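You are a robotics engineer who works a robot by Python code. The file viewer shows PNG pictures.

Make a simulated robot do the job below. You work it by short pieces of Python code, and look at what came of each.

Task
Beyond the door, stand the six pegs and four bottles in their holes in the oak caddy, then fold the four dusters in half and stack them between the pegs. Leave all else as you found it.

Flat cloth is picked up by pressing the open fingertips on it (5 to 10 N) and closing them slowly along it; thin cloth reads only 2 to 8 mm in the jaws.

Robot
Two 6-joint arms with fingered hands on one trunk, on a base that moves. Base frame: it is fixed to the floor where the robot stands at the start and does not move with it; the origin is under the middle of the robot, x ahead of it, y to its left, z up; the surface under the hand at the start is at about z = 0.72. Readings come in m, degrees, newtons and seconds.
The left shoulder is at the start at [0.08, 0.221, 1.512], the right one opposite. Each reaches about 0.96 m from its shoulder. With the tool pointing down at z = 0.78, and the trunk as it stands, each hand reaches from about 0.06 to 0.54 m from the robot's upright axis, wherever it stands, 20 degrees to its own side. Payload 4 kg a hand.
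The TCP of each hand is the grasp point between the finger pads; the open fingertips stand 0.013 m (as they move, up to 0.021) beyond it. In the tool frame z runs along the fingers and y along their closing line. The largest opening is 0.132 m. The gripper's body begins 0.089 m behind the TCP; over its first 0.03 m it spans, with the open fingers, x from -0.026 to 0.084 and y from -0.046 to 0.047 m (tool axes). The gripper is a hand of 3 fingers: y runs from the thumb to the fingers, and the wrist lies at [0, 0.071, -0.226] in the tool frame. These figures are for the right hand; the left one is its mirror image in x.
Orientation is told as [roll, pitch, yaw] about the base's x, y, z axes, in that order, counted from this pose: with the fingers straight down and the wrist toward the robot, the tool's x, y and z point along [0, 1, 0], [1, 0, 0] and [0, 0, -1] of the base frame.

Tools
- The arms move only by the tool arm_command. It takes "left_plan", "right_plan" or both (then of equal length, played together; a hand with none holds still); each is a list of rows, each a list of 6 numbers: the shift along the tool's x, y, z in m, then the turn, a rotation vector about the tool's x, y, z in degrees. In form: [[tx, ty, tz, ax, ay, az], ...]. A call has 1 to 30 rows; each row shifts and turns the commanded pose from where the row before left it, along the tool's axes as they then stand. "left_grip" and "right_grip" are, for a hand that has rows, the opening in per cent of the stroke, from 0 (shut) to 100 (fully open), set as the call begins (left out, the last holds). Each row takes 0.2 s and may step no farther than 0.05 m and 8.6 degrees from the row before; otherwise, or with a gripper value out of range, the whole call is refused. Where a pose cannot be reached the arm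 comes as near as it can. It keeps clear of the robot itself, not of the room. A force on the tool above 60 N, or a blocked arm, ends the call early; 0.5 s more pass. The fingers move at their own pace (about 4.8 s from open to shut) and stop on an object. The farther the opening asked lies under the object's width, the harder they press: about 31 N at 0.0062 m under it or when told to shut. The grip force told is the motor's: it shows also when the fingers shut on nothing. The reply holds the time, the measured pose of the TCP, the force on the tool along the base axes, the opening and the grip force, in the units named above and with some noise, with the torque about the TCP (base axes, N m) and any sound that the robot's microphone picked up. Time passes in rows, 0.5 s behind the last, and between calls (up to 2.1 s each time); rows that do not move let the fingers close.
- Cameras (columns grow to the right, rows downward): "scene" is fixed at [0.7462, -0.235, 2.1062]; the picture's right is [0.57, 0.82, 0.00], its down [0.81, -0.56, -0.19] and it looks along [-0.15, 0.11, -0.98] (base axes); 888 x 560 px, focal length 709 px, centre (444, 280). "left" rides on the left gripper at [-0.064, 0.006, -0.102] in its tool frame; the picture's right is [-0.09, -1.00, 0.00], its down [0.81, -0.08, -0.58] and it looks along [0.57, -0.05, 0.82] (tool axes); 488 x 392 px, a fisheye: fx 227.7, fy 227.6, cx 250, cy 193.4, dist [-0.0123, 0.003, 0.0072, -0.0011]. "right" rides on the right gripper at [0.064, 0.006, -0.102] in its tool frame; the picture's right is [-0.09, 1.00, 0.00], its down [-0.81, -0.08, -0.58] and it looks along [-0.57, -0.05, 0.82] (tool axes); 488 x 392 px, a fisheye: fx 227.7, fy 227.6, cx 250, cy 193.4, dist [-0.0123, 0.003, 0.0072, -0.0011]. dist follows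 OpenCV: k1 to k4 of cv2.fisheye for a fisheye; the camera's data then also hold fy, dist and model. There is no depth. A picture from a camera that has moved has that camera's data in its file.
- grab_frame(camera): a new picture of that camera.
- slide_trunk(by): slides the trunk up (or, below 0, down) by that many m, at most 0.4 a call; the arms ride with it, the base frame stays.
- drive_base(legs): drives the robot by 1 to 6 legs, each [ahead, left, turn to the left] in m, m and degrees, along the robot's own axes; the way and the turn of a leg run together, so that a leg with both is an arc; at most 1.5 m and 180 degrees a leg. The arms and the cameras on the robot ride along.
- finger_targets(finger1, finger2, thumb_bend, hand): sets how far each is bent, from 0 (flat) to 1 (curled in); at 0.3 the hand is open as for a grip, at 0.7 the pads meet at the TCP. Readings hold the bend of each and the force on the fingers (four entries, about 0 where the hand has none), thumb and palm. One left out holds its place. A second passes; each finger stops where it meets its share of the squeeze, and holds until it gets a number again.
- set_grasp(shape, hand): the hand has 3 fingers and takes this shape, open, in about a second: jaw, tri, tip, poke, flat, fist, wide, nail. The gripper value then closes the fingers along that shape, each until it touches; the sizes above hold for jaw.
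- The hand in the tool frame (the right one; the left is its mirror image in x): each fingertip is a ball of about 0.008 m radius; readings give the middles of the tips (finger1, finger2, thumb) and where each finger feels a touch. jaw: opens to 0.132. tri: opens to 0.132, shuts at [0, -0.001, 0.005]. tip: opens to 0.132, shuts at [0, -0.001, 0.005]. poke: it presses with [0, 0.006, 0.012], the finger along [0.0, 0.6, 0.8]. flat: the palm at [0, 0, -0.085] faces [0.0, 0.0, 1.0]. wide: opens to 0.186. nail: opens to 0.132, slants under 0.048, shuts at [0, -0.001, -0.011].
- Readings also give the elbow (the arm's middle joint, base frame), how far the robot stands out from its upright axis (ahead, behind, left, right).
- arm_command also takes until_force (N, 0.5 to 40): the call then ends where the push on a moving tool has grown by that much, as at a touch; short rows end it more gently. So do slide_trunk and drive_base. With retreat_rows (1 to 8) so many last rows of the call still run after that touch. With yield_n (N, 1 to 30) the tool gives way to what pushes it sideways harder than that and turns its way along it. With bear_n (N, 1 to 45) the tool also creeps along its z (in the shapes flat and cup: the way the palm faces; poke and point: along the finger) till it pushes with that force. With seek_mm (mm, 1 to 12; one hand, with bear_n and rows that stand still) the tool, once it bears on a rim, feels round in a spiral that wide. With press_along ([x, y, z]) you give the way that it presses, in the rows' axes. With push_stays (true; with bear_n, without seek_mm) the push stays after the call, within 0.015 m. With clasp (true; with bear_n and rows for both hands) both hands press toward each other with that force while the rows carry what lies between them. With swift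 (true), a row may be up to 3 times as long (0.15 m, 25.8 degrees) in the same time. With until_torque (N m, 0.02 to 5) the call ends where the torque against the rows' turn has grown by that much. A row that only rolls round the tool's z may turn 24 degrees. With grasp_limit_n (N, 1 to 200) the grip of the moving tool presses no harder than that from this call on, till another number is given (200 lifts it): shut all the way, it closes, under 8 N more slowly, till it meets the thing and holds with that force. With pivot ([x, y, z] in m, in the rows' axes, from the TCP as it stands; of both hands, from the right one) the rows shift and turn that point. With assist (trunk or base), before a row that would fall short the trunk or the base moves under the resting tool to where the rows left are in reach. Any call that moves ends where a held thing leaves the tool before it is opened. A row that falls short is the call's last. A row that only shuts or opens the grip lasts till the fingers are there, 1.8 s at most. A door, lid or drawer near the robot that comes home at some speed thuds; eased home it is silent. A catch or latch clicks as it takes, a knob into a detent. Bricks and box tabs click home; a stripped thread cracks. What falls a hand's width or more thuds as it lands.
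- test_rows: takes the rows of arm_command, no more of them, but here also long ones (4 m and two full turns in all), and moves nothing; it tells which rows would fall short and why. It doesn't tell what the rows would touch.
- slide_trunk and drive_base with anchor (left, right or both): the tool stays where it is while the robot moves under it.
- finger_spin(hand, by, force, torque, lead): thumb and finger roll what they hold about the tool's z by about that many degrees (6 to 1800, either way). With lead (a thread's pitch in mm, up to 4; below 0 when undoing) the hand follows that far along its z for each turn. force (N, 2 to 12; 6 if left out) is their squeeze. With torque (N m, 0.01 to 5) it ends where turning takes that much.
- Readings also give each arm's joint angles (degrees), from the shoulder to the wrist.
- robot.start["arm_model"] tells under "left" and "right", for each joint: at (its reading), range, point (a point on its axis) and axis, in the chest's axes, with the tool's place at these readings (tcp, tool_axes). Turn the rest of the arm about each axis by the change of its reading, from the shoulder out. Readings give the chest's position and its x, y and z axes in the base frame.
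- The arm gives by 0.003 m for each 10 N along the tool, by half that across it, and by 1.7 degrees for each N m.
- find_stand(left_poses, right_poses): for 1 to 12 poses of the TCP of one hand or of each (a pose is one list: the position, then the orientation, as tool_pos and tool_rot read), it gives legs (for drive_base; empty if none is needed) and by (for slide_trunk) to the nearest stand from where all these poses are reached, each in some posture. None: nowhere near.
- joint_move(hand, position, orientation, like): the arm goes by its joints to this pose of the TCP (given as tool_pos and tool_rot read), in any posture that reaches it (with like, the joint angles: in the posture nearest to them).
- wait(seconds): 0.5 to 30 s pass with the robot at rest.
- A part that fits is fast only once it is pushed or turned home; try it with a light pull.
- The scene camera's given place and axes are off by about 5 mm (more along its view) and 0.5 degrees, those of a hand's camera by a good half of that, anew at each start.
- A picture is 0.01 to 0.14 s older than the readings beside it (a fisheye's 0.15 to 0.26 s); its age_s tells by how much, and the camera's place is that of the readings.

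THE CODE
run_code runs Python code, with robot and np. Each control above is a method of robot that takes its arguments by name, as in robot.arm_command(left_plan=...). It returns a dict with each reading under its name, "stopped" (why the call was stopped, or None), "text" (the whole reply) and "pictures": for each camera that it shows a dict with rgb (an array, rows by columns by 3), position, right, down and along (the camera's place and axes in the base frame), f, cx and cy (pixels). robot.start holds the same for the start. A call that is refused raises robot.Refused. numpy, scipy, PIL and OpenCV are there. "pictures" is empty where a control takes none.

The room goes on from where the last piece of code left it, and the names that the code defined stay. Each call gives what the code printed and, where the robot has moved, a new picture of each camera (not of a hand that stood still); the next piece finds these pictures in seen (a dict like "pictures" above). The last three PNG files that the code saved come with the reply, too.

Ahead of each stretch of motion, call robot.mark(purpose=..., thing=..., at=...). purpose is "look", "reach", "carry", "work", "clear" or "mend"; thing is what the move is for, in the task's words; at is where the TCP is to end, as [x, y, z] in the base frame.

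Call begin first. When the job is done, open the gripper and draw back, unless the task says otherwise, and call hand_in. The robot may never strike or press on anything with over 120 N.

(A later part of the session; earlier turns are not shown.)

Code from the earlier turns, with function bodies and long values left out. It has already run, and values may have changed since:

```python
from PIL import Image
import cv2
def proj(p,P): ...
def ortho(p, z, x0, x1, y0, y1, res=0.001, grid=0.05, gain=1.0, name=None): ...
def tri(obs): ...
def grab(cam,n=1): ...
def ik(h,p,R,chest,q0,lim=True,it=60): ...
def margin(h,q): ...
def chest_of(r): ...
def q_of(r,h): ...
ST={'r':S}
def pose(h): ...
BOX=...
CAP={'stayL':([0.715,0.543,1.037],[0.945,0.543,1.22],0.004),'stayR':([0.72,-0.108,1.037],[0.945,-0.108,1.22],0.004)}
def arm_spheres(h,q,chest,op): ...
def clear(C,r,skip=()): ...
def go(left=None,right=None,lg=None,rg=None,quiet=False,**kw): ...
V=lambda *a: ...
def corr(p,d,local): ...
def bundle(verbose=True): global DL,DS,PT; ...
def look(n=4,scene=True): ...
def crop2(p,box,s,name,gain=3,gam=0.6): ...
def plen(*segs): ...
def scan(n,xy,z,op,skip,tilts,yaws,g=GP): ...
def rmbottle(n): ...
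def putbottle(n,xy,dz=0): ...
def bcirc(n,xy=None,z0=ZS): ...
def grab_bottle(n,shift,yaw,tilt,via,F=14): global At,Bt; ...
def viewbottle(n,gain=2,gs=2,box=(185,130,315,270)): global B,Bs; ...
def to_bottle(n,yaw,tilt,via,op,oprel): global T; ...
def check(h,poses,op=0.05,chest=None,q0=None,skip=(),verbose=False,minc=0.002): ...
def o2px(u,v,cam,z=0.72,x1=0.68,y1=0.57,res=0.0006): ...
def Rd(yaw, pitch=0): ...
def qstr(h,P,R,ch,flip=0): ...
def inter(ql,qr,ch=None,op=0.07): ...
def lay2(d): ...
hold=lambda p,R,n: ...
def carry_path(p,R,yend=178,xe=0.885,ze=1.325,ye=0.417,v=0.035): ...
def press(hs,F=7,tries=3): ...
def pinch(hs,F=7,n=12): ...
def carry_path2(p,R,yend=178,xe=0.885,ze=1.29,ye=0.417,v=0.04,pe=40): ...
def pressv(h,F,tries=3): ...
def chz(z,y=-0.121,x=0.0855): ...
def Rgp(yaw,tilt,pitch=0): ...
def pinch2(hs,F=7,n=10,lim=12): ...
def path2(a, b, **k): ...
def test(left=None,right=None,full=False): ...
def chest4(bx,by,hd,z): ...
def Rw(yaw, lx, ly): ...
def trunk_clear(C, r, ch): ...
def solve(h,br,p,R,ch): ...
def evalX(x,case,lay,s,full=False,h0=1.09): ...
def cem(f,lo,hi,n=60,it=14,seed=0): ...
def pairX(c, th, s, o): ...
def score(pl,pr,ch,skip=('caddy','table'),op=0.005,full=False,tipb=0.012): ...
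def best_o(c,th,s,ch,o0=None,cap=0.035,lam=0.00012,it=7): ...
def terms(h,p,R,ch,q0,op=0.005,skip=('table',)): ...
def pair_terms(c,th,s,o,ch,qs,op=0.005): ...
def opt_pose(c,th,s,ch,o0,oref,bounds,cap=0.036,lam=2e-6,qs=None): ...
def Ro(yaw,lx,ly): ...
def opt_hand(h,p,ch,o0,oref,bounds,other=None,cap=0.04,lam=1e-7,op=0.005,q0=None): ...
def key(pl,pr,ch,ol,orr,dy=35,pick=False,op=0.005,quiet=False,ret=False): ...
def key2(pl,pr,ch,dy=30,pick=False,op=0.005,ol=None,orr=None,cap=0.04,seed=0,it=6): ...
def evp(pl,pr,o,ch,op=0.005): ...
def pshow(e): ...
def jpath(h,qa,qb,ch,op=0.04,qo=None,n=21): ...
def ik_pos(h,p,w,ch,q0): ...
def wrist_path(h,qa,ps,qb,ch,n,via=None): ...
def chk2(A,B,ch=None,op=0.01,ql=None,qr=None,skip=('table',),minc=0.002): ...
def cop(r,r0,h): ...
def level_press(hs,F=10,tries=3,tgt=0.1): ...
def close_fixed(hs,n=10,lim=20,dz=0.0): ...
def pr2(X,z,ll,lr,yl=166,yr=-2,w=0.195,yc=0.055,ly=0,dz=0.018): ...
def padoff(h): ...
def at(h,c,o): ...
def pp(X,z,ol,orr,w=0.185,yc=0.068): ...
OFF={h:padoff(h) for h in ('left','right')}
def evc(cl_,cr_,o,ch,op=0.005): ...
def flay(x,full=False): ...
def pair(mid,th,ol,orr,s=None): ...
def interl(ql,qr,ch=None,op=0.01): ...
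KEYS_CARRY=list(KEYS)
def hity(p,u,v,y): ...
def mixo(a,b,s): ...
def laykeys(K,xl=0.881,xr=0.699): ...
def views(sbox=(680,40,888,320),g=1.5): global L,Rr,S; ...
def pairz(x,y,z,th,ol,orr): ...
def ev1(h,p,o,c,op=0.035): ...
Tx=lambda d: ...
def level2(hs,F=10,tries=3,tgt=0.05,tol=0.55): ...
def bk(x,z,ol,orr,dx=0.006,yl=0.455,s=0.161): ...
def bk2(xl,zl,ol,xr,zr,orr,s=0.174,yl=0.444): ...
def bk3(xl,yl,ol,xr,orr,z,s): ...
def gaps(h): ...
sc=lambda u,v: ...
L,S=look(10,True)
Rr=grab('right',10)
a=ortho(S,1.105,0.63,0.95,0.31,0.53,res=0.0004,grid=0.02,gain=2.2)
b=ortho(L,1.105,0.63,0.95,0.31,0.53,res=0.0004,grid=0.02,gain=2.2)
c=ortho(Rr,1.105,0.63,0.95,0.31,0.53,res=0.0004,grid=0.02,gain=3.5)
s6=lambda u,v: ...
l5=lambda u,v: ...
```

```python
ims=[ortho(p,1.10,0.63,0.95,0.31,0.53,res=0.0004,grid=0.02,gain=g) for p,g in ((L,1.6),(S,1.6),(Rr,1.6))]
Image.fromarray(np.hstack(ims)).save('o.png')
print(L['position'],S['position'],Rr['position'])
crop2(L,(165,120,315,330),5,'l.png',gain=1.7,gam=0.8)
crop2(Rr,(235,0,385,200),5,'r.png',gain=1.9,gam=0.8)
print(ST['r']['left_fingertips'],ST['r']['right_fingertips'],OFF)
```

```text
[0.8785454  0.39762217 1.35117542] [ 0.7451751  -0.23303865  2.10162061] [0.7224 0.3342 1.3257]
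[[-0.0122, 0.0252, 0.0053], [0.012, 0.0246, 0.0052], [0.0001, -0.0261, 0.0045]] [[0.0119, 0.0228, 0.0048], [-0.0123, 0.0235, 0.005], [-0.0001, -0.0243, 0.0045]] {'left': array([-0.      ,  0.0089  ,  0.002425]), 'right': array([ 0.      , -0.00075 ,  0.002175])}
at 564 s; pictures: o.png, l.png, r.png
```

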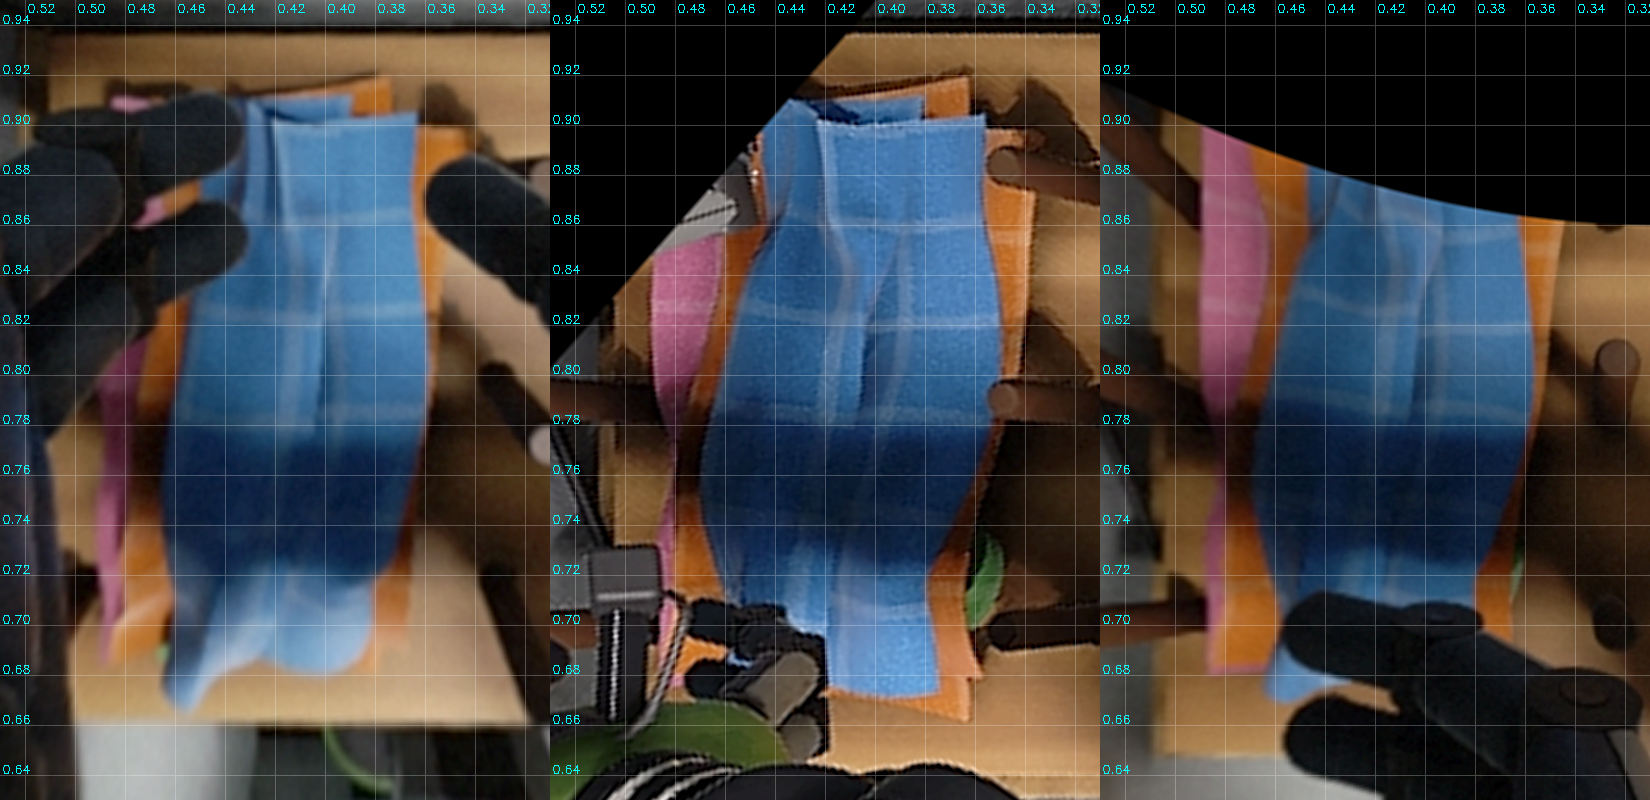

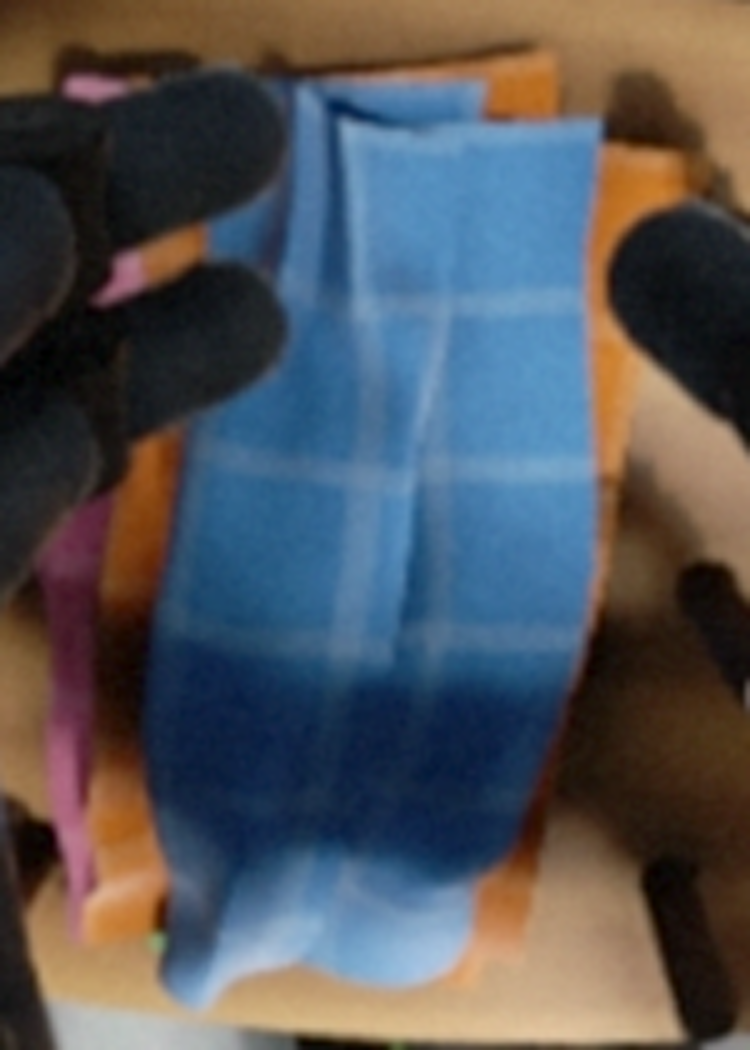

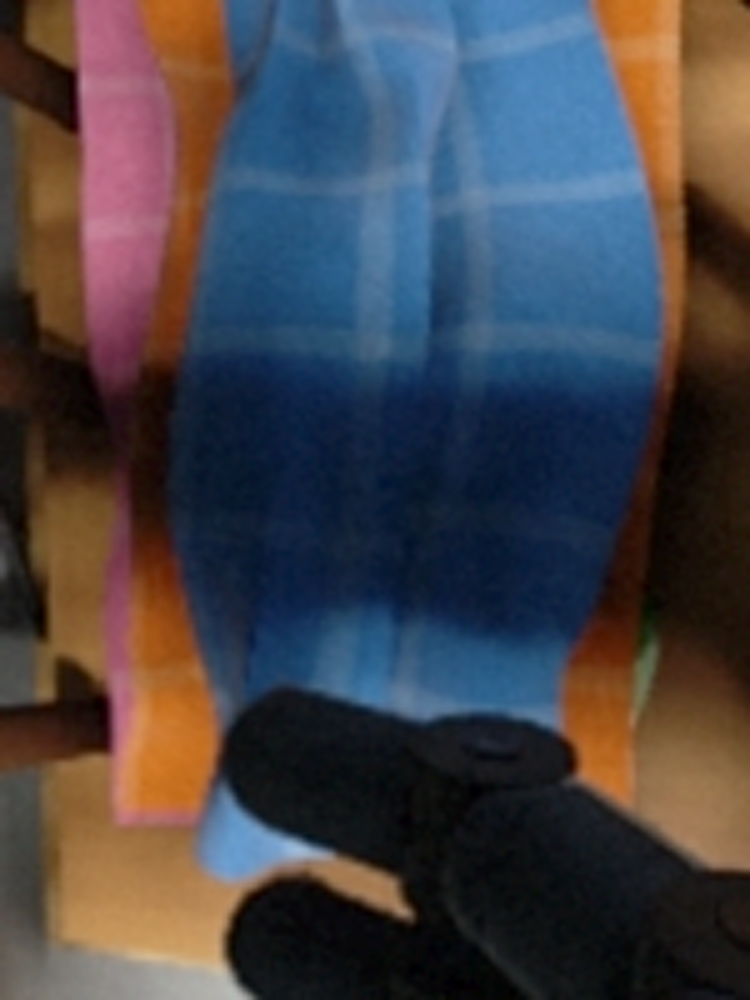

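```python
print('near lobe tip',tri([(L,165+190/5,120+1005/5),(Rr,235+222/5,878/5)]))
print('near lobe left',tri([(L,165+162/5,120+975/5),(Rr,235+198/5,850/5)]))
```

```text
near lobe tip (array([0.66986083, 0.45533475, 1.10362322]), [array([ 0.1, -0.1]), array([-0.2,  0.1])])
near lobe left (array([0.67476134, 0.46445443, 1.09781395]), [array([-0.1,  0.1]), array([ 0.1, -0. ])])
at 564 s; pictures: none, as the robot has not moved
```

```python
ch=chest_of(ST['r']); ql0=q_of(ST['r'],'left'); qr0=q_of(ST['r'],'right'); print(ql0.round(0),qr0.round(0))
print({k:v for k,v in CAP.items()}); print(BOX)
def ev(h,c,o,op,q0):
    p,R=at(h,V(*c),o); q,e=ik(h,p,R,ch,q0); cl=clear(*arm_spheres(h,q,ch,op),skip=('table',))
    return q,e,margin(h,q),cl
print('LEFT')
for o in [(90,28,2),(90,26,6),(90,26,10),(84,26,10),(90,18,8),(90,18,12),(96,20,10),(90,10,10),(-90,20,0),(-90,30,-10)]:
    out=[]
    for c,op in (((0.845,0.447,1.10),0.035),((0.845,0.474,1.112),0.004),((0.845,0.474,1.108),0.025)):
        q,e,m,cl=ev('left',c,o,op,ql0); out.append((round(e,3),round(m),round(float(cl[0]),3),cl[1],cl[2]))
    print(o,out)
print('RIGHT')
for o in [(-90,20,20),(-90,20,10),(-90,20,0),(-90,30,10),(-90,30,0),(-90,40,10),(-90,40,0),(-80,35,5),(-100,30,5),(-90,30,15)]:
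    out=[]
    for c,op in (((0.688,0.452,1.10),0.035),((0.685,0.476,1.112),0.004),((0.685,0.476,1.108),0.025)):
        q,e,m,cl=ev('right',c,o,op,qr0); out.append((round(e,3),round(m),round(float(cl[0]),3),cl[1],cl[2]))
    print(o,out,q.round(0))
```

```text
[  6.  49.  64.  40. -91.  80.] [-29.  32.  83.  56. -61. 111.]
{'stayL': ([0.72, 0.553, 1.04], [0.945, 0.553, 1.18], 0.004), 'stayR': ([0.72, -0.107, 1.048], [0.945, -0.107, 1.2], 0.004), 'hR2': ([np.float64(0.8797468204258959), np.float64(0.3256842442460712), 1.05], [np.float64(0.8797468204258959), np.float64(0.3256842442460712), 1.1338], 0.007), 'hL2': ([np.float64(0.8785), np.float64(0.5073), 1.05], [np.float64(0.8785), np.float64(0.5073), 1.1338], 0.007), 'hR1': ([np.float64(0.7893150527033882), np.float64(0.3257014450739264), 1.05], [np.float64(0.7893150527033882), np.float64(0.3257014450739264), 1.1338], 0.007), 'hL1': ([np.float64(0.7886913642165438), np.float64(0.5073767692142576), 1.05], [np.float64(0.7886913642165438), np.float64(0.5073767692142576), 1.1338], 0.007), 'hL0': ([np.float64(0.6986753582484201), np.float64(0.5076298002096538), 1.05], [np.float64(0.6986753582484201), np.float64(0.5076298002096538), 1.1338], 0.007), 'hR0': ([np.float64(0.6991606488889853), np.float64(0.3259094505767647), 1.05], [np.float64(0.6991606488889853), np.float64(0.3259094505767647), 1.1338], 0.007), 'stayR2': ([0.713, -0.131, 1.123], [0.945, -0.131, 1.29], 0.004), 'blue': ([np.float64(0.9018242819077709), np.float64(0.24227126721306083), 1.05], [np.float64(0.9018242819077709), np.float64(0.24227126721306083), 1.1326], 0.0223), 'bluecap': ([np.float64(0.9018242819077709), np.float64(0.24227126721306083), 1.1], [np.float64(0.9018242819077709), np.float64(0.24227126721306083), np.float64(1.1593417080571213)], 0.0115), 'white':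 ([np.float64(0.8253431228166912), np.float64(0.24254596864233843), 1.05], [np.float64(0.8253431228166912), np.float64(0.24254596864233843), 1.1236000000000002], 0.0183), 'whitecap': ([np.float64(0.8253431228166912), np.float64(0.24254596864233843), 1.1], [np.float64(0.8253431228166912), np.float64(0.24254596864233843), np.float64(1.149739868172178)], 0.0115), 'red': ([np.float64(0.7552474846527146), np.float64(0.24267995742175746), 1.05], [np.float64(0.7552474846527146), np.float64(0.24267995742175746), 1.1206], 0.0148), 'redcap': ([np.float64(0.7552474846527146), np.float64(0.24267995742175746), 1.1], [np.float64(0.7552474846527146), np.float64(0.24267995742175746), np.float64(1.1466449698591086)], 0.0115), 'yellow': ([np.float64(0.6910233281071303), np.float64(0.24274084275930705), 1.05], [np.float64(0.6910233281071303), np.float64(0.24274084275930705), 1.1146], 0.0116), 'yellowcap': ([np.float64(0.6910233281071303), np.float64(0.24274084275930705), 1.1], [np.float64(0.6910233281071303), np.float64(0.24274084275930705), np.float64(1.139986906250213)], 0.0115)}
{'table': ([0.383, -0.95, 0.0], [0.95, 0.55, 0.7]), 'shelf': ([0.624, -0.112, 1.012], [0.95, 0.556, 1.043]), 'caddy': ([0.637, 0.183, 1.045], [0.942, 0.526, 1.071]), 'wallL': ([-0.4, 0.555, 0], [1.1, 0.8, 2.5]), 'wallF': ([0.95, -1, 0], [1.2, 0.6, 2.5]), 'wallR': ([-0.4, -1.2, 0], [1.1, -0.94, 2.5]), 'shelfR': ([0.607, -0.95, 1.088], [0.95, -0.121, 1.125]), 'wallB': ([-0.45, 0.3, 0], [-0.32, 0.6, 2.5]), 'pink': ([0.42, -0.9, 0.72], [0.6, -0.72, 0.9]), 'holder': ([0.65, 0.015, 1.04], [0.92, 0.078, 1.064]), 'shirts': ([0.63, -0.95, 1.12], [0.95, -0.14, 1.2])}
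LEFT
(90, 28, 2) [(np.float64(0.0), 34, 0.001, 'wallL', 34), (np.float64(0.0), 32, -0.026, 'wallL', 34), (np.float64(0.0), 32, -0.026, 'wallL', 34)]
(90, 26, 6) [(np.float64(0.0), 34, 0.015, 'caddy', 7), (np.float64(0.0), 32, -0.011, 'wallL', 34), (np.float64(0.0), 32, -0.011, 'wallL', 34)]
(90, 26, 10) [(np.float64(0.0), 35, 0.013, 'caddy', 23), (np.float64(0.0), 32, 0.005, 'wallL', 34), (np.float64(0.0), 33, 0.005, 'wallL', 34)]
(84, 26, 10) [(np.float64(0.0), 32, 0.011, 'caddy', 23), (np.float64(0.0), 29, 0.006, 'wallL', 34), (np.float64(0.0), 30, 0.006, 'wallL', 34)]
(90, 18, 8) [(np.float64(0.0), 31, 0.014, 'caddy', 23), (np.float64(0.0), 29, -0.002, 'wallL', 34), (np.float64(0.0), 30, -0.002, 'wallL', 34)]
(90, 18, 12) [(np.float64(0.0), 32, 0.012, 'caddy', 23), (np.float64(0.0), 30, 0.014, 'wallL', 34), (np.float64(0.0), 30, 0.014, 'wallL', 34)]
(96, 20, 10) [(np.float64(0.0), 35, 0.014, 'caddy', 23), (np.float64(0.0), 33, 0.006, 'wallL', 34), (np.float64(0.0), 34, 0.006, 'wallL', 34)]
(90, 10, 10) [(np.float64(0.0), 28, 0.013, 'caddy', 23), (np.float64(0.0), 28, 0.006, 'wallL', 34), (np.float64(0.0), 27, 0.006, 'wallL', 34)]
(-90, 20, 0) [(np.float64(0.0), 35, 0.015, 'caddy', 15), (np.float64(0.0), 35, 0.013, 'wallL', 19), (np.float64(0.0), 36, 0.009, 'wallL', 19)]
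(-90, 30, -10) [(np.float64(0.0), 41, 0.01, 'hL1', 18), (np.float64(0.0), 41, 0.004, 'wallL', 25), (np.float64(0.0), 42, 0.001, 'wallL', 19)]
RIGHT
(-90, 20, 20) [(np.float64(0.0), 57, 0.006, 'caddy', 15), (np.float64(0.0), 54, 0.009, 'hL0', 21), (np.float64(0.0), 54, 0.003, 'hL0', 23)] [-38.  39.  56.  46. -49. 104.]
(-90, 20, 10) [(np.float64(0.0), 54, 0.01, 'caddy', 15), (np.float64(0.0), 50, 0.006, 'hL0', 21), (np.float64(0.0), 50, 0.003, 'hL0', 23)] [-41.  44.  52.  33. -52. 113.]
(-90, 20, 0) [(np.float64(0.0), 47, 0.007, 'hL0', 20), (np.float64(0.0), 42, 0.004, 'hL0', 21), (np.float64(0.0), 41, 0.002, 'hL0', 22)] [-43.  50.  43.  21. -53. 119.]
(-90, 30, 10) [(np.float64(0.0), 61, 0.008, 'caddy', 15), (np.float64(0.0), 58, 0.009, 'hL0', 21), (np.float64(0.0), 57, 0.003, 'hL0', 23)] [-43.  38.  59.  27. -45. 112.]
(-90, 30, 0) [(np.float64(0.0), 54, 0.011, 'hL0', 21), (np.float64(0.0), 51, 0.007, 'hL0', 21), (np.float64(0.0), 51, 0.002, 'hL0', 23)] [-46.  43.  53.  14. -49. 120.]
(-90, 40, 10) [(np.float64(0.0), 64, 0.007, 'caddy', 15), (np.float64(0.0), 62, 0.01, 'hL0', 22), (np.float64(0.0), 61, 0.003, 'hL0', 23)] [-45.  34.  63.  21. -37. 110.]
(-90, 40, 0) [(np.float64(0.0), 54, 0.011, 'caddy', 15), (np.float64(0.0), 52, 0.009, 'hL0', 22), (np.float64(0.0), 52, 0.002, 'hL0', 23)] [-48.  38.  58.   6. -42. 120.]
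(-80, 35, 5) [(np.float64(0.0), 59, 0.012, 'caddy', 15), (np.float64(0.0), 56, 0.011, 'hL0', 22), (np.float64(0.0), 55, 0.004, 'hL0', 23)] [-45.  40.  57.  20. -50. 105.]
(-100, 30, 5) [(np.float64(0.0), 46, 0.008, 'caddy', 15), (np.float64(0.0), 44, 0.005, 'hL0', 21), (np.float64(0.0), 44, 0.0, 'hL0', 22)] [-45.  39.  58.  14. -42. 128.]
(-90, 30, 15) [(np.float64(0.0), 62, 0.006, 'caddy', 15), (np.float64(0.0), 60, 0.01, 'hL0', 22), (np.float64(0.0), 59, 0.003, 'hL0', 23)] [-42.  36.  61.  34. -44. 106.]
at 564 s; pictures: none, as the robot has not moved
```

```python
def mind(a,b,op=0.02):
    C,r=arm_spheres('left',a,ch,op); D,s=arm_spheres('right',b,ch,op)
    M=(np.linalg.norm(C[:,None]-D[None],axis=2)-r[:,None]-s[None]); return (round(float(M.min()),3),)+tuple(int(i) for i in np.unravel_index(M.argmin(),M.shape))
print('now',mind(ql0,qr0))
a=ev('left',(0.875,0.45,1.11),(84,26,10),0.01,ql0)[0]; b=ev('right',(0.70,0.45,1.11),(-96,19,32),0.01,qr0)[0]; print('ref',mind(a,b))
res=[]
LO=[(y,lx,10) for y in (70,78,84,92) for lx in (12,18,24,30)]
RO=[(y,lx,ly) for y in (-75,-90,-100) for lx in (20,30,40,50) for ly in (5,12,20)]
QL={o:ev('left',(0.85,0.46,1.105),o,0.02,ql0) for o in LO}; QR={o:ev('right',(0.688,0.463,1.105),o,0.02,qr0) for o in RO}
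for a in LO:
    for b in RO:
        res.append((mind(QL[a][0],QR[b][0]),a,b,round(float(QL[a][3][0]),3),QL[a][3][1],round(QL[a][2])))
for ly in (5,12,20):
    rr=sorted([r for r in res if r[2][2]==ly],key=lambda r:-r[0][0])
    for r in rr[:8]: print(r)
    print()
```

```text
now (0.031, 51, 24)
ref (0.037, 52, 25)
((0.067, 48, 34), (78, 12, 10), (-100, 50, 5), 0.018, 'caddy', 13)
((0.061, 47, 34), (70, 12, 10), (-100, 50, 5), 0.019, 'caddy', 16)
((0.057, 48, 34), (78, 12, 10), (-90, 50, 5), 0.018, 'caddy', 13)
((0.051, 47, 34), (70, 12, 10), (-90, 50, 5), 0.019, 'caddy', 16)
((0.042, 47, 34), (84, 12, 10), (-100, 50, 5), 0.018, 'hL2', 24)
((0.04, 48, 34), (78, 12, 10), (-75, 50, 5), 0.018, 'caddy', 13)
((0.035, 48, 34), (70, 12, 10), (-75, 50, 5), 0.019, 'caddy', 16)
((0.034, 48, 34), (78, 12, 10), (-100, 40, 5), 0.018, 'caddy', 13)

((0.085, 48, 34), (78, 12, 10), (-100, 50, 12), 0.018, 'caddy', 13)
((0.079, 48, 34), (70, 12, 10), (-100, 50, 12), 0.019, 'caddy', 16)
((0.076, 48, 34), (78, 12, 10), (-90, 50, 12), 0.018, 'caddy', 13)
((0.07, 48, 34), (70, 12, 10), (-90, 50, 12), 0.019, 'caddy', 16)
((0.06, 48, 34), (78, 12, 10), (-75, 50, 12), 0.018, 'caddy', 13)
((0.06, 48, 32), (84, 12, 10), (-100, 50, 12), 0.018, 'hL2', 24)
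((0.055, 48, 34), (78, 12, 10), (-100, 40, 12), 0.018, 'caddy', 13)
((0.054, 48, 34), (70, 12, 10), (-75, 50, 12), 0.019, 'caddy', 16)

((0.099, 48, 32), (78, 12, 10), (-100, 50, 20), 0.018, 'caddy', 13)
((0.093, 48, 32), (70, 12, 10), (-100, 50, 20), 0.019, 'caddy', 16)
((0.091, 51, 30), (78, 12, 10), (-90, 50, 20), 0.018, 'caddy', 13)
((0.088, 51, 30), (70, 12, 10), (-90, 50, 20), 0.019, 'caddy', 16)
((0.083, 51, 30), (78, 12, 10), (-75, 50, 20), 0.018, 'caddy', 13)
((0.08, 51, 30), (70, 12, 10), (-75, 50, 20), 0.019, 'caddy', 16)
((0.079, 48, 32), (78, 12, 10), (-100, 40, 20), 0.018, 'caddy', 13)
((0.076, 48, 34), (78, 12, 10), (-90, 40, 20), 0.018, 'caddy', 13)
at 564 s; pictures: none, as the robot has not moved
```

```python
OFF={'left':V(0,-0.0005,0.0048),'right':V(0,-0.0005,0.0048)}
oL=(81,12,10); oR=(-90,28,12)
cL=V(0.850,0.446,1.10); cR=V(0.690,0.453,1.10)
A,B=path2([pose('left'),at('left',V(0.858,0.43,1.185),(82,14,8)),at('left',cL+V(0,0,0.036),oL)],[pose('right'),at('right',V(0.69,0.43,1.185),(-91,25,22)),at('right',cR+V(0,0,0.036),oR)],v=0.022,w=5)
q1,q2=chk2(A,B,op=0.032); print(interl(q1,q2,op=0.032))
t=test(A,B)
# the later stretch
A2,B2=path2([at('left',cL,oL),at('left',cL+V(0,0.012,0.018),oL),at('left',cL+V(-0.004,0.03,0.016),oL),at('left',cL+V(-0.004,0.032,0.006),oL)],[at('right',cR,oR),at('right',cR+V(0,0.01,0.018),oR),at('right',cR+V(-0.004,0.024,0.016),oR),at('right',cR+V(-0.006,0.025,0.006),oR)],v=0.008)
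qa,qb=chk2(A2,B2,op=0.004,ql=q1[-1],qr=q2[-1],minc=None)
chk2(A2[-1:],B2[-1:],op=0.022,ql=q1[-1],qr=q2[-1],minc=None);
```

```text
left: n=7 ik_err=0.0000 jmargin=19 maxjstep=6 clear=(0.026, 'wallL', 34, 6) qend=[  7.  59.  34.  30. -91.  72.]
right: n=7 ik_err=0.0000 jmargin=54 maxjstep=5 clear=(0.019, 'hL0', 23, 6) qend=[-40.  36.  67.  30. -53. 112.]
between arms 0.005
  trunk [np.float64(0.35), np.float64(0.21)] j6 -96.0 -61.0 j7 79.0 112.0 j4 34.0 67.0
[(0.03, 51, 24), (0.021, 48, 25), (0.012, 48, 25), (0.009, 48, 25), (0.012, 48, 25), (0.006, 48, 32), (0.005, 48, 33)]
every row is in reach
left fingertips at the last pose, as now bent (base frame): [[0.865, 0.469, 1.143], [0.842, 0.473, 1.139], [0.846, 0.422, 1.131]]
right fingertips at the last pose, as now bent (base frame): [[0.702, 0.43, 1.138], [0.68, 0.431, 1.126], [0.688, 0.476, 1.142]]
left: n=8 ik_err=0.0001 jmargin=21 maxjstep=11 clear=(-0.006, 'wallL', 34, 7) qend=[  9.  61.  24.  30. -86.  66.]
right: n=8 ik_err=0.0001 jmargin=57 maxjstep=5 clear=(0.01, 'hL0', 22, 7) qend=[-42.  38.  59.  30. -46. 110.]
between arms 0.011
  trunk [np.float64(0.383), np.float64(0.209)] j6 -88.0 -49.0 j7 69.0 111.0 j4 23.0 59.0
left: n=1 ik_err=0.0001 jmargin=22 maxjstep=10 clear=(-0.006, 'wallL', 34, 0) qend=[  9.  61.  24.  30. -86.  66.]
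right: n=1 ik_err=0.0000 jmargin=57 maxjstep=8 clear=(0.004, 'hL0', 23, 0) qend=[-42.  38.  59.  30. -46. 110.]
between arms 0.017
  trunk [np.float64(0.386), np.float64(0.211)] j6 -86.0 -46.0 j7 66.0 110.0 j4 24.0 59.0
at 564 s; pictures: scene
```

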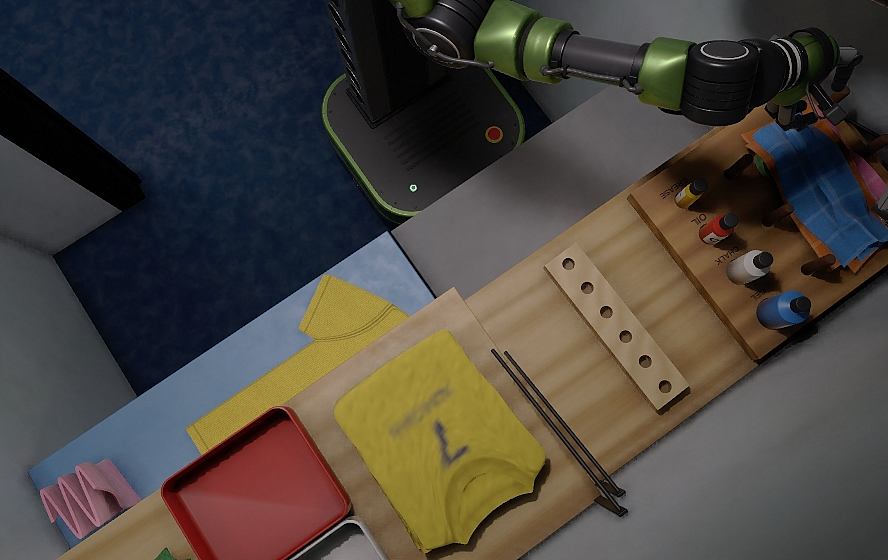

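```python
oL=(80,12,9); oR=(-92,37,15); oL2=(80,12,17); oR2=(-92,37,22)
A,B=path2([pose('left'),at('left',V(0.86,0.432,1.19),(81,15,6)),at('left',cL+V(0,0,0.036),oL)],[pose('right'),at('right',V(0.685,0.42,1.19),(-92,29,28)),at('right',cR+V(0,0,0.036),oR)],v=0.022,w=5)
q1,q2=chk2(A,B,op=0.032); print(interl(q1,q2,op=0.032))
t=test(A,B)
A2,B2=path2([at('left',cL,oL),at('left',cL+V(0,0.012,0.018),(80,12,12)),at('left',cL+V(-0.004,0.03,0.016),oL2),at('left',cL+V(-0.004,0.032,0.006),oL2)],[at('right',cR,oR),at('right',cR+V(0,0.01,0.018),(-92,37,18)),at('right',cR+V(-0.004,0.024,0.016),oR2),at('right',cR+V(-0.006,0.025,0.006),oR2)],v=0.008)
qa,qb=chk2(A2,B2,op=0.004,ql=q1[-1],qr=q2[-1],minc=None)
chk2(A2[-1:],B2[-1:],op=0.022,ql=q1[-1],qr=q2[-1],minc=None);
```

```text
left: n=8 ik_err=0.0000 jmargin=19 maxjstep=6 clear=(0.022, 'wallL', 34, 7) qend=[  7.  60.  32.  30. -91.  70.]
right: n=8 ik_err=0.0000 jmargin=55 maxjstep=6 clear=(0.019, 'hL0', 23, 7) qend=[-41.  31.  72.  29. -43. 109.]
between arms 0.021
  trunk [np.float64(0.35), np.float64(0.186)] j6 -96.0 -60.0 j7 79.0 110.0 j4 32.0 72.0
[(0.033, 51, 24), (0.028, 48, 25), (0.023, 48, 25), (0.023, 48, 25), (0.021, 48, 25), (0.023, 48, 25), (0.025, 48, 32), (0.024, 48, 32)]
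every row is in reach
left fingertips at the last pose, as now bent (base frame): [[0.866, 0.469, 1.143], [0.842, 0.474, 1.139], [0.846, 0.422, 1.132]]
right fingertips at the last pose, as now bent (base frame): [[0.701, 0.429, 1.138], [0.682, 0.432, 1.124], [0.688, 0.476, 1.144]]
left: n=8 ik_err=0.0001 jmargin=18 maxjstep=12 clear=(0.009, 'hL2', 13, 7) qend=[  7.  59.  29.  23. -87.  69.]
right: n=8 ik_err=0.0001 jmargin=63 maxjstep=5 clear=(0.011, 'hL0', 23, 7) qend=[-42.  30.  65.  44. -34.  96.]
between arms 0.037
  trunk [np.float64(0.376), np.float64(0.184)] j6 -88.0 -38.0 j7 70.0 104.0 j4 20.0 65.0
left: n=1 ik_err=0.0000 jmargin=27 maxjstep=8 clear=(0.005, 'hL2', 13, 0) qend=[  7.  59.  29.  23. -87.  69.]
right: n=1 ik_err=0.0000 jmargin=63 maxjstep=15 clear=(0.005, 'hL0', 23, 0) qend=[-42.  30.  65.  44. -34.  96.]
between arms 0.044
  trunk [np.float64(0.378), np.float64(0.184)] j6 -87.0 -34.0 j7 69.0 96.0 j4 29.0 65.0
at 564 s; pictures: scene
```

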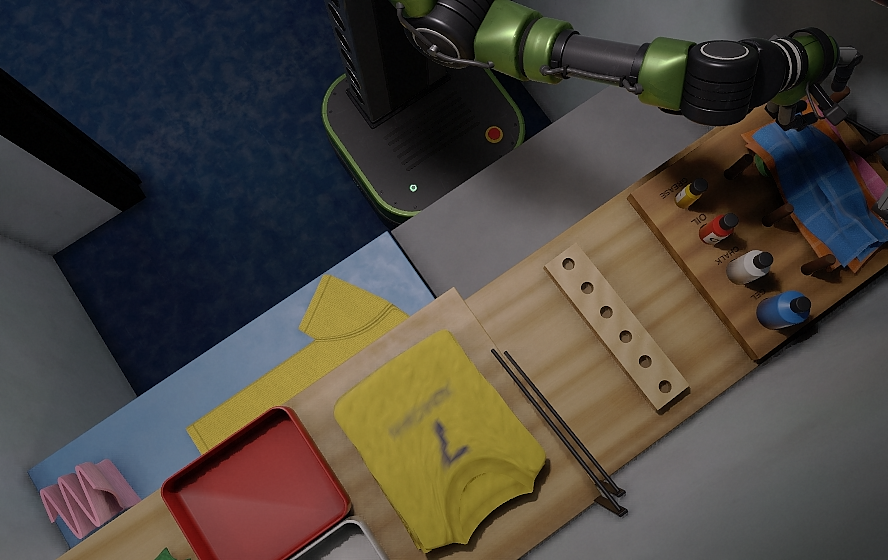

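```python
oL=(80,12,9); oR=(-94,31,12); oL2=(80,12,17); oR2=(-94,31,19)
cL=V(0.850,0.446,1.10); cR=V(0.679,0.452,1.097)
A,B=path2([pose('left'),at('left',V(0.864,0.432,1.192),(81,15,6)),at('left',cL+V(0,0,0.036),oL)],[pose('right'),at('right',V(0.678,0.417,1.186),(-93,27,27)),at('right',cR+V(0,0,0.036),oR)],v=0.022,w=5)
q1,q2=chk2(A,B,op=0.032); print(interl(q1,q2,op=0.032))
t=test(A+[at('left',cL,oL)],B+[at('right',cR,oR)])
A2,B2=path2([at('left',cL,oL),at('left',cL+V(0,0.012,0.018),(80,12,12)),at('left',cL+V(-0.004,0.03,0.016),oL2),at('left',cL+V(-0.004,0.032,0.006),oL2)],[at('right',cR,oR),at('right',cR+V(0,0.01,0.018),(-94,31,15)),at('right',cR+V(-0.002,0.026,0.016),oR2),at('right',cR+V(-0.002,0.027,0.006),oR2)],v=0.008)
qa,qb=chk2(A2,B2,op=0.004,ql=q1[-1],qr=q2[-1],minc=None)
chk2(A2[-1:],B2[-1:],op=0.022,ql=q1[-1],qr=q2[-1],minc=None);
```

```text
left: n=8 ik_err=0.0000 jmargin=19 maxjstep=7 clear=(0.022, 'wallL', 34, 7) qend=[  7.  60.  32.  30. -91.  70.]
right: n=8 ik_err=0.0001 jmargin=55 maxjstep=6 clear=(0.023, 'hL0', 23, 7) qend=[-42.  33.  72.  25. -48. 117.]
between arms 0.012
  trunk [np.float64(0.35), np.float64(0.19)] j6 -96.0 -60.0 j7 79.0 117.0 j4 32.0 72.0
[(0.034, 51, 24), (0.027, 48, 25), (0.023, 48, 25), (0.025, 48, 25), (0.023, 48, 25), (0.021, 48, 25), (0.015, 48, 32), (0.012, 48, 32)]
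every row is in reach
left fingertips at the last pose, as now bent (base frame): [[0.866, 0.469, 1.107], [0.843, 0.474, 1.102], [0.846, 0.422, 1.096]]
right fingertips at the last pose, as now bent (base frame): [[0.689, 0.428, 1.098], [0.668, 0.431, 1.086], [0.678, 0.475, 1.104]]
left: n=8 ik_err=0.0001 jmargin=18 maxjstep=12 clear=(0.009, 'hL2', 13, 7) qend=[  7.  59.  29.  23. -87.  69.]
right: n=8 ik_err=0.0000 jmargin=59 maxjstep=5 clear=(0.012, 'caddy', 15, 0) qend=[-42.  33.  64.  38. -38. 107.]
between arms 0.024
  trunk [np.float64(0.376), np.float64(0.19)] j6 -88.0 -43.0 j7 70.0 113.0 j4 20.0 64.0
left: n=1 ik_err=0.0000 jmargin=27 maxjstep=8 clear=(0.005, 'hL2', 13, 0) qend=[  7.  59.  29.  23. -87.  69.]
right: n=1 ik_err=0.0000 jmargin=62 maxjstep=13 clear=(0.01, 'hL0', 23, 0) qend=[-42.  33.  64.  38. -38. 107.]
between arms 0.03
  trunk [np.float64(0.378), np.float64(0.192)] j6 -87.0 -38.0 j7 69.0 107.0 j4 29.0 64.0
at 564 s; pictures: scene
```

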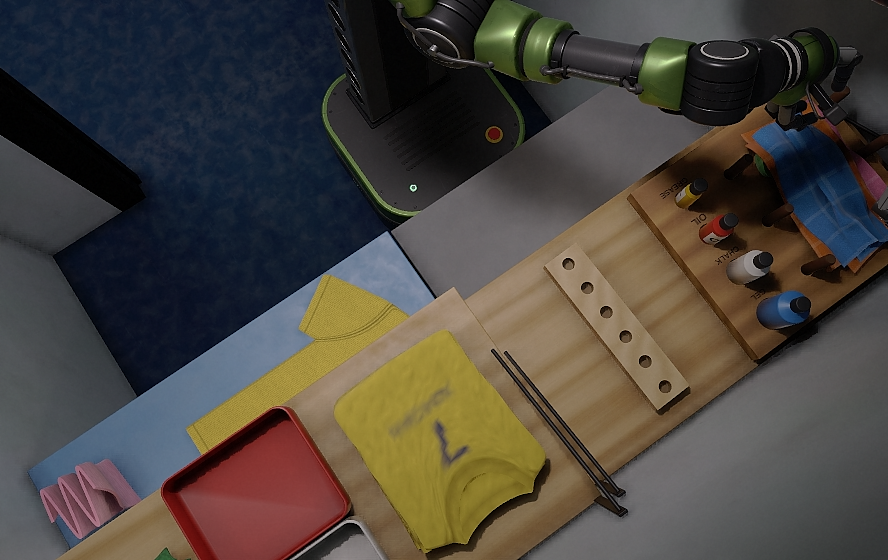

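```python
oR=(-94,32,13); oR2=(-94,32,20)
A,B=path2([pose('left'),at('left',V(0.864,0.432,1.192),(81,15,6)),at('left',cL+V(0,0,0.036),oL)],[pose('right'),at('right',V(0.678,0.417,1.186),(-93,27,27)),at('right',cR+V(0,0,0.036),oR)],v=0.022,w=5)
chk2(A,B,op=0.032); t=test(A,B); assert 'every row' in t
robot.mark(purpose='mend',thing='blue duster',at=[0.85,0.446,1.10])
r=go(left=A,right=B)
L0_,S0_,R0_=L,S,Rr
views()
print(ST['r']['left_joint angles'],ST['r']['right_joint angles'])
```

```text
left: n=7 ik_err=0.0000 jmargin=19 maxjstep=8 clear=(0.022, 'wallL', 34, 6) qend=[  7.  60.  32.  30. -91.  70.]
right: n=7 ik_err=0.0000 jmargin=55 maxjstep=7 clear=(0.024, 'hL0', 23, 6) qend=[-42.  32.  73.  26. -47. 116.]
between arms 0.016
  trunk [np.float64(0.351), np.float64(0.189)] j6 -96.0 -60.0 j7 79.0 116.0 j4 32.0 73.0
every row is in reach
left fingertips at the last pose, as now bent (base frame): [[0.866, 0.469, 1.143], [0.842, 0.474, 1.138], [0.846, 0.422, 1.132]]
right fingertips at the last pose, as now bent (base frame): [[0.689, 0.428, 1.134], [0.669, 0.431, 1.122], [0.678, 0.475, 1.14]]
t=565.7 stop=None
 left: p=[0.8497, 0.4465, 1.1404] rot=[-10.5, -10.9, 81.2] F=[0.5, 0.7, 1.2] open=0.0343 gf=0.0 q=[7.0, 58.0, 35.0, 31.0, -92.0, 71.0]
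 right: p=[0.6762, 0.4506, 1.1377] rot=[31.8, 14.6, -89.6] F=[-0.3, 0.8, -0.3] open=0.0312 gf=0.2 q=[-42.0, 31.0, 73.0, 26.0, -47.0, 116.0]
Traceback (most recent call last):
  File "code228", line 7, in <module>
    views()
    ~~~~~^^
  File "code161", line 9, in views
    L,S=look(4,True); Rr=grab('right',4)
        ~~~~^^^^^^^^
  File "code18", line 5, in look
    L=cl(grab('left',n)); return (L,cs(grab('scene',n))) if scene else L
TypeError: 'tuple' object is not callable
at 566 s; pictures: scene, right, left
```

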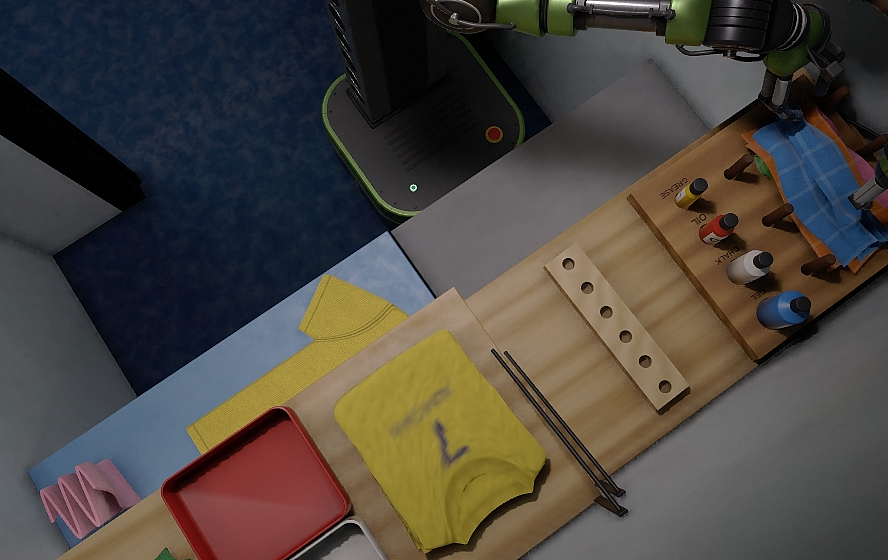

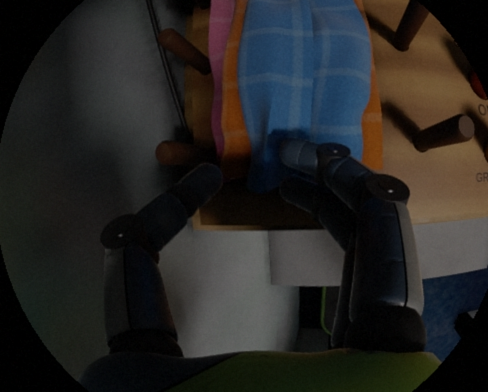

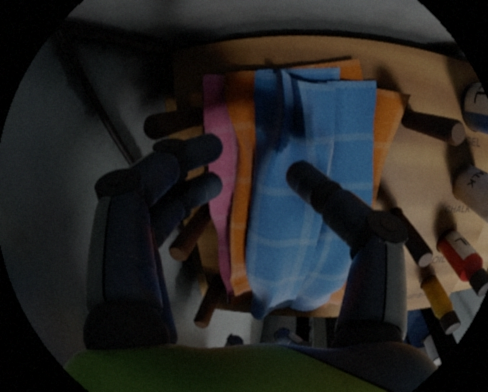

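```python
import linecache
def cl(p): return corr(p,DL,1)
views()
def tips_at(h,pR): return [pR[0]+pR[1]@np.array(t_) for t_ in ST['r'][h+'_fingertips']]
def ann(p,box,s,name,pts,gain=2.2):
    crop2(p,box,s,name,gain=gain,gam=0.8); im=np.array(Image.open(name))
    for X in pts:
        u,v=proj(p,np.array(X)); cv2.circle(im,(int((u-box[0]+.5)*s),int((v-box[1]+.5)*s)),6,(255,255,0),2)
    Image.fromarray(im).save(name)
tl=tips_at('left',at('left',cL,oL)); tr=tips_at('right',at('right',cR,oR))
ann(L,(170,50,420,330),4,'l.png',tl); ann(Rr,(170,0,420,240),4,'r.png',tr)
ims=[ortho(p,1.10,0.63,0.95,0.31,0.53,res=0.0004,grid=0.02,gain=g) for p,g in ((L,2),(S,1.6),(Rr,2))]
Image.fromarray(np.hstack(ims)).save('o.png')
print(L['position'],Rr['position'])
```

```text
[0.88799273 0.42656087 1.25182021] [0.6779 0.4161 1.2527]
at 566 s; pictures: l.png, r.png, o.png
```

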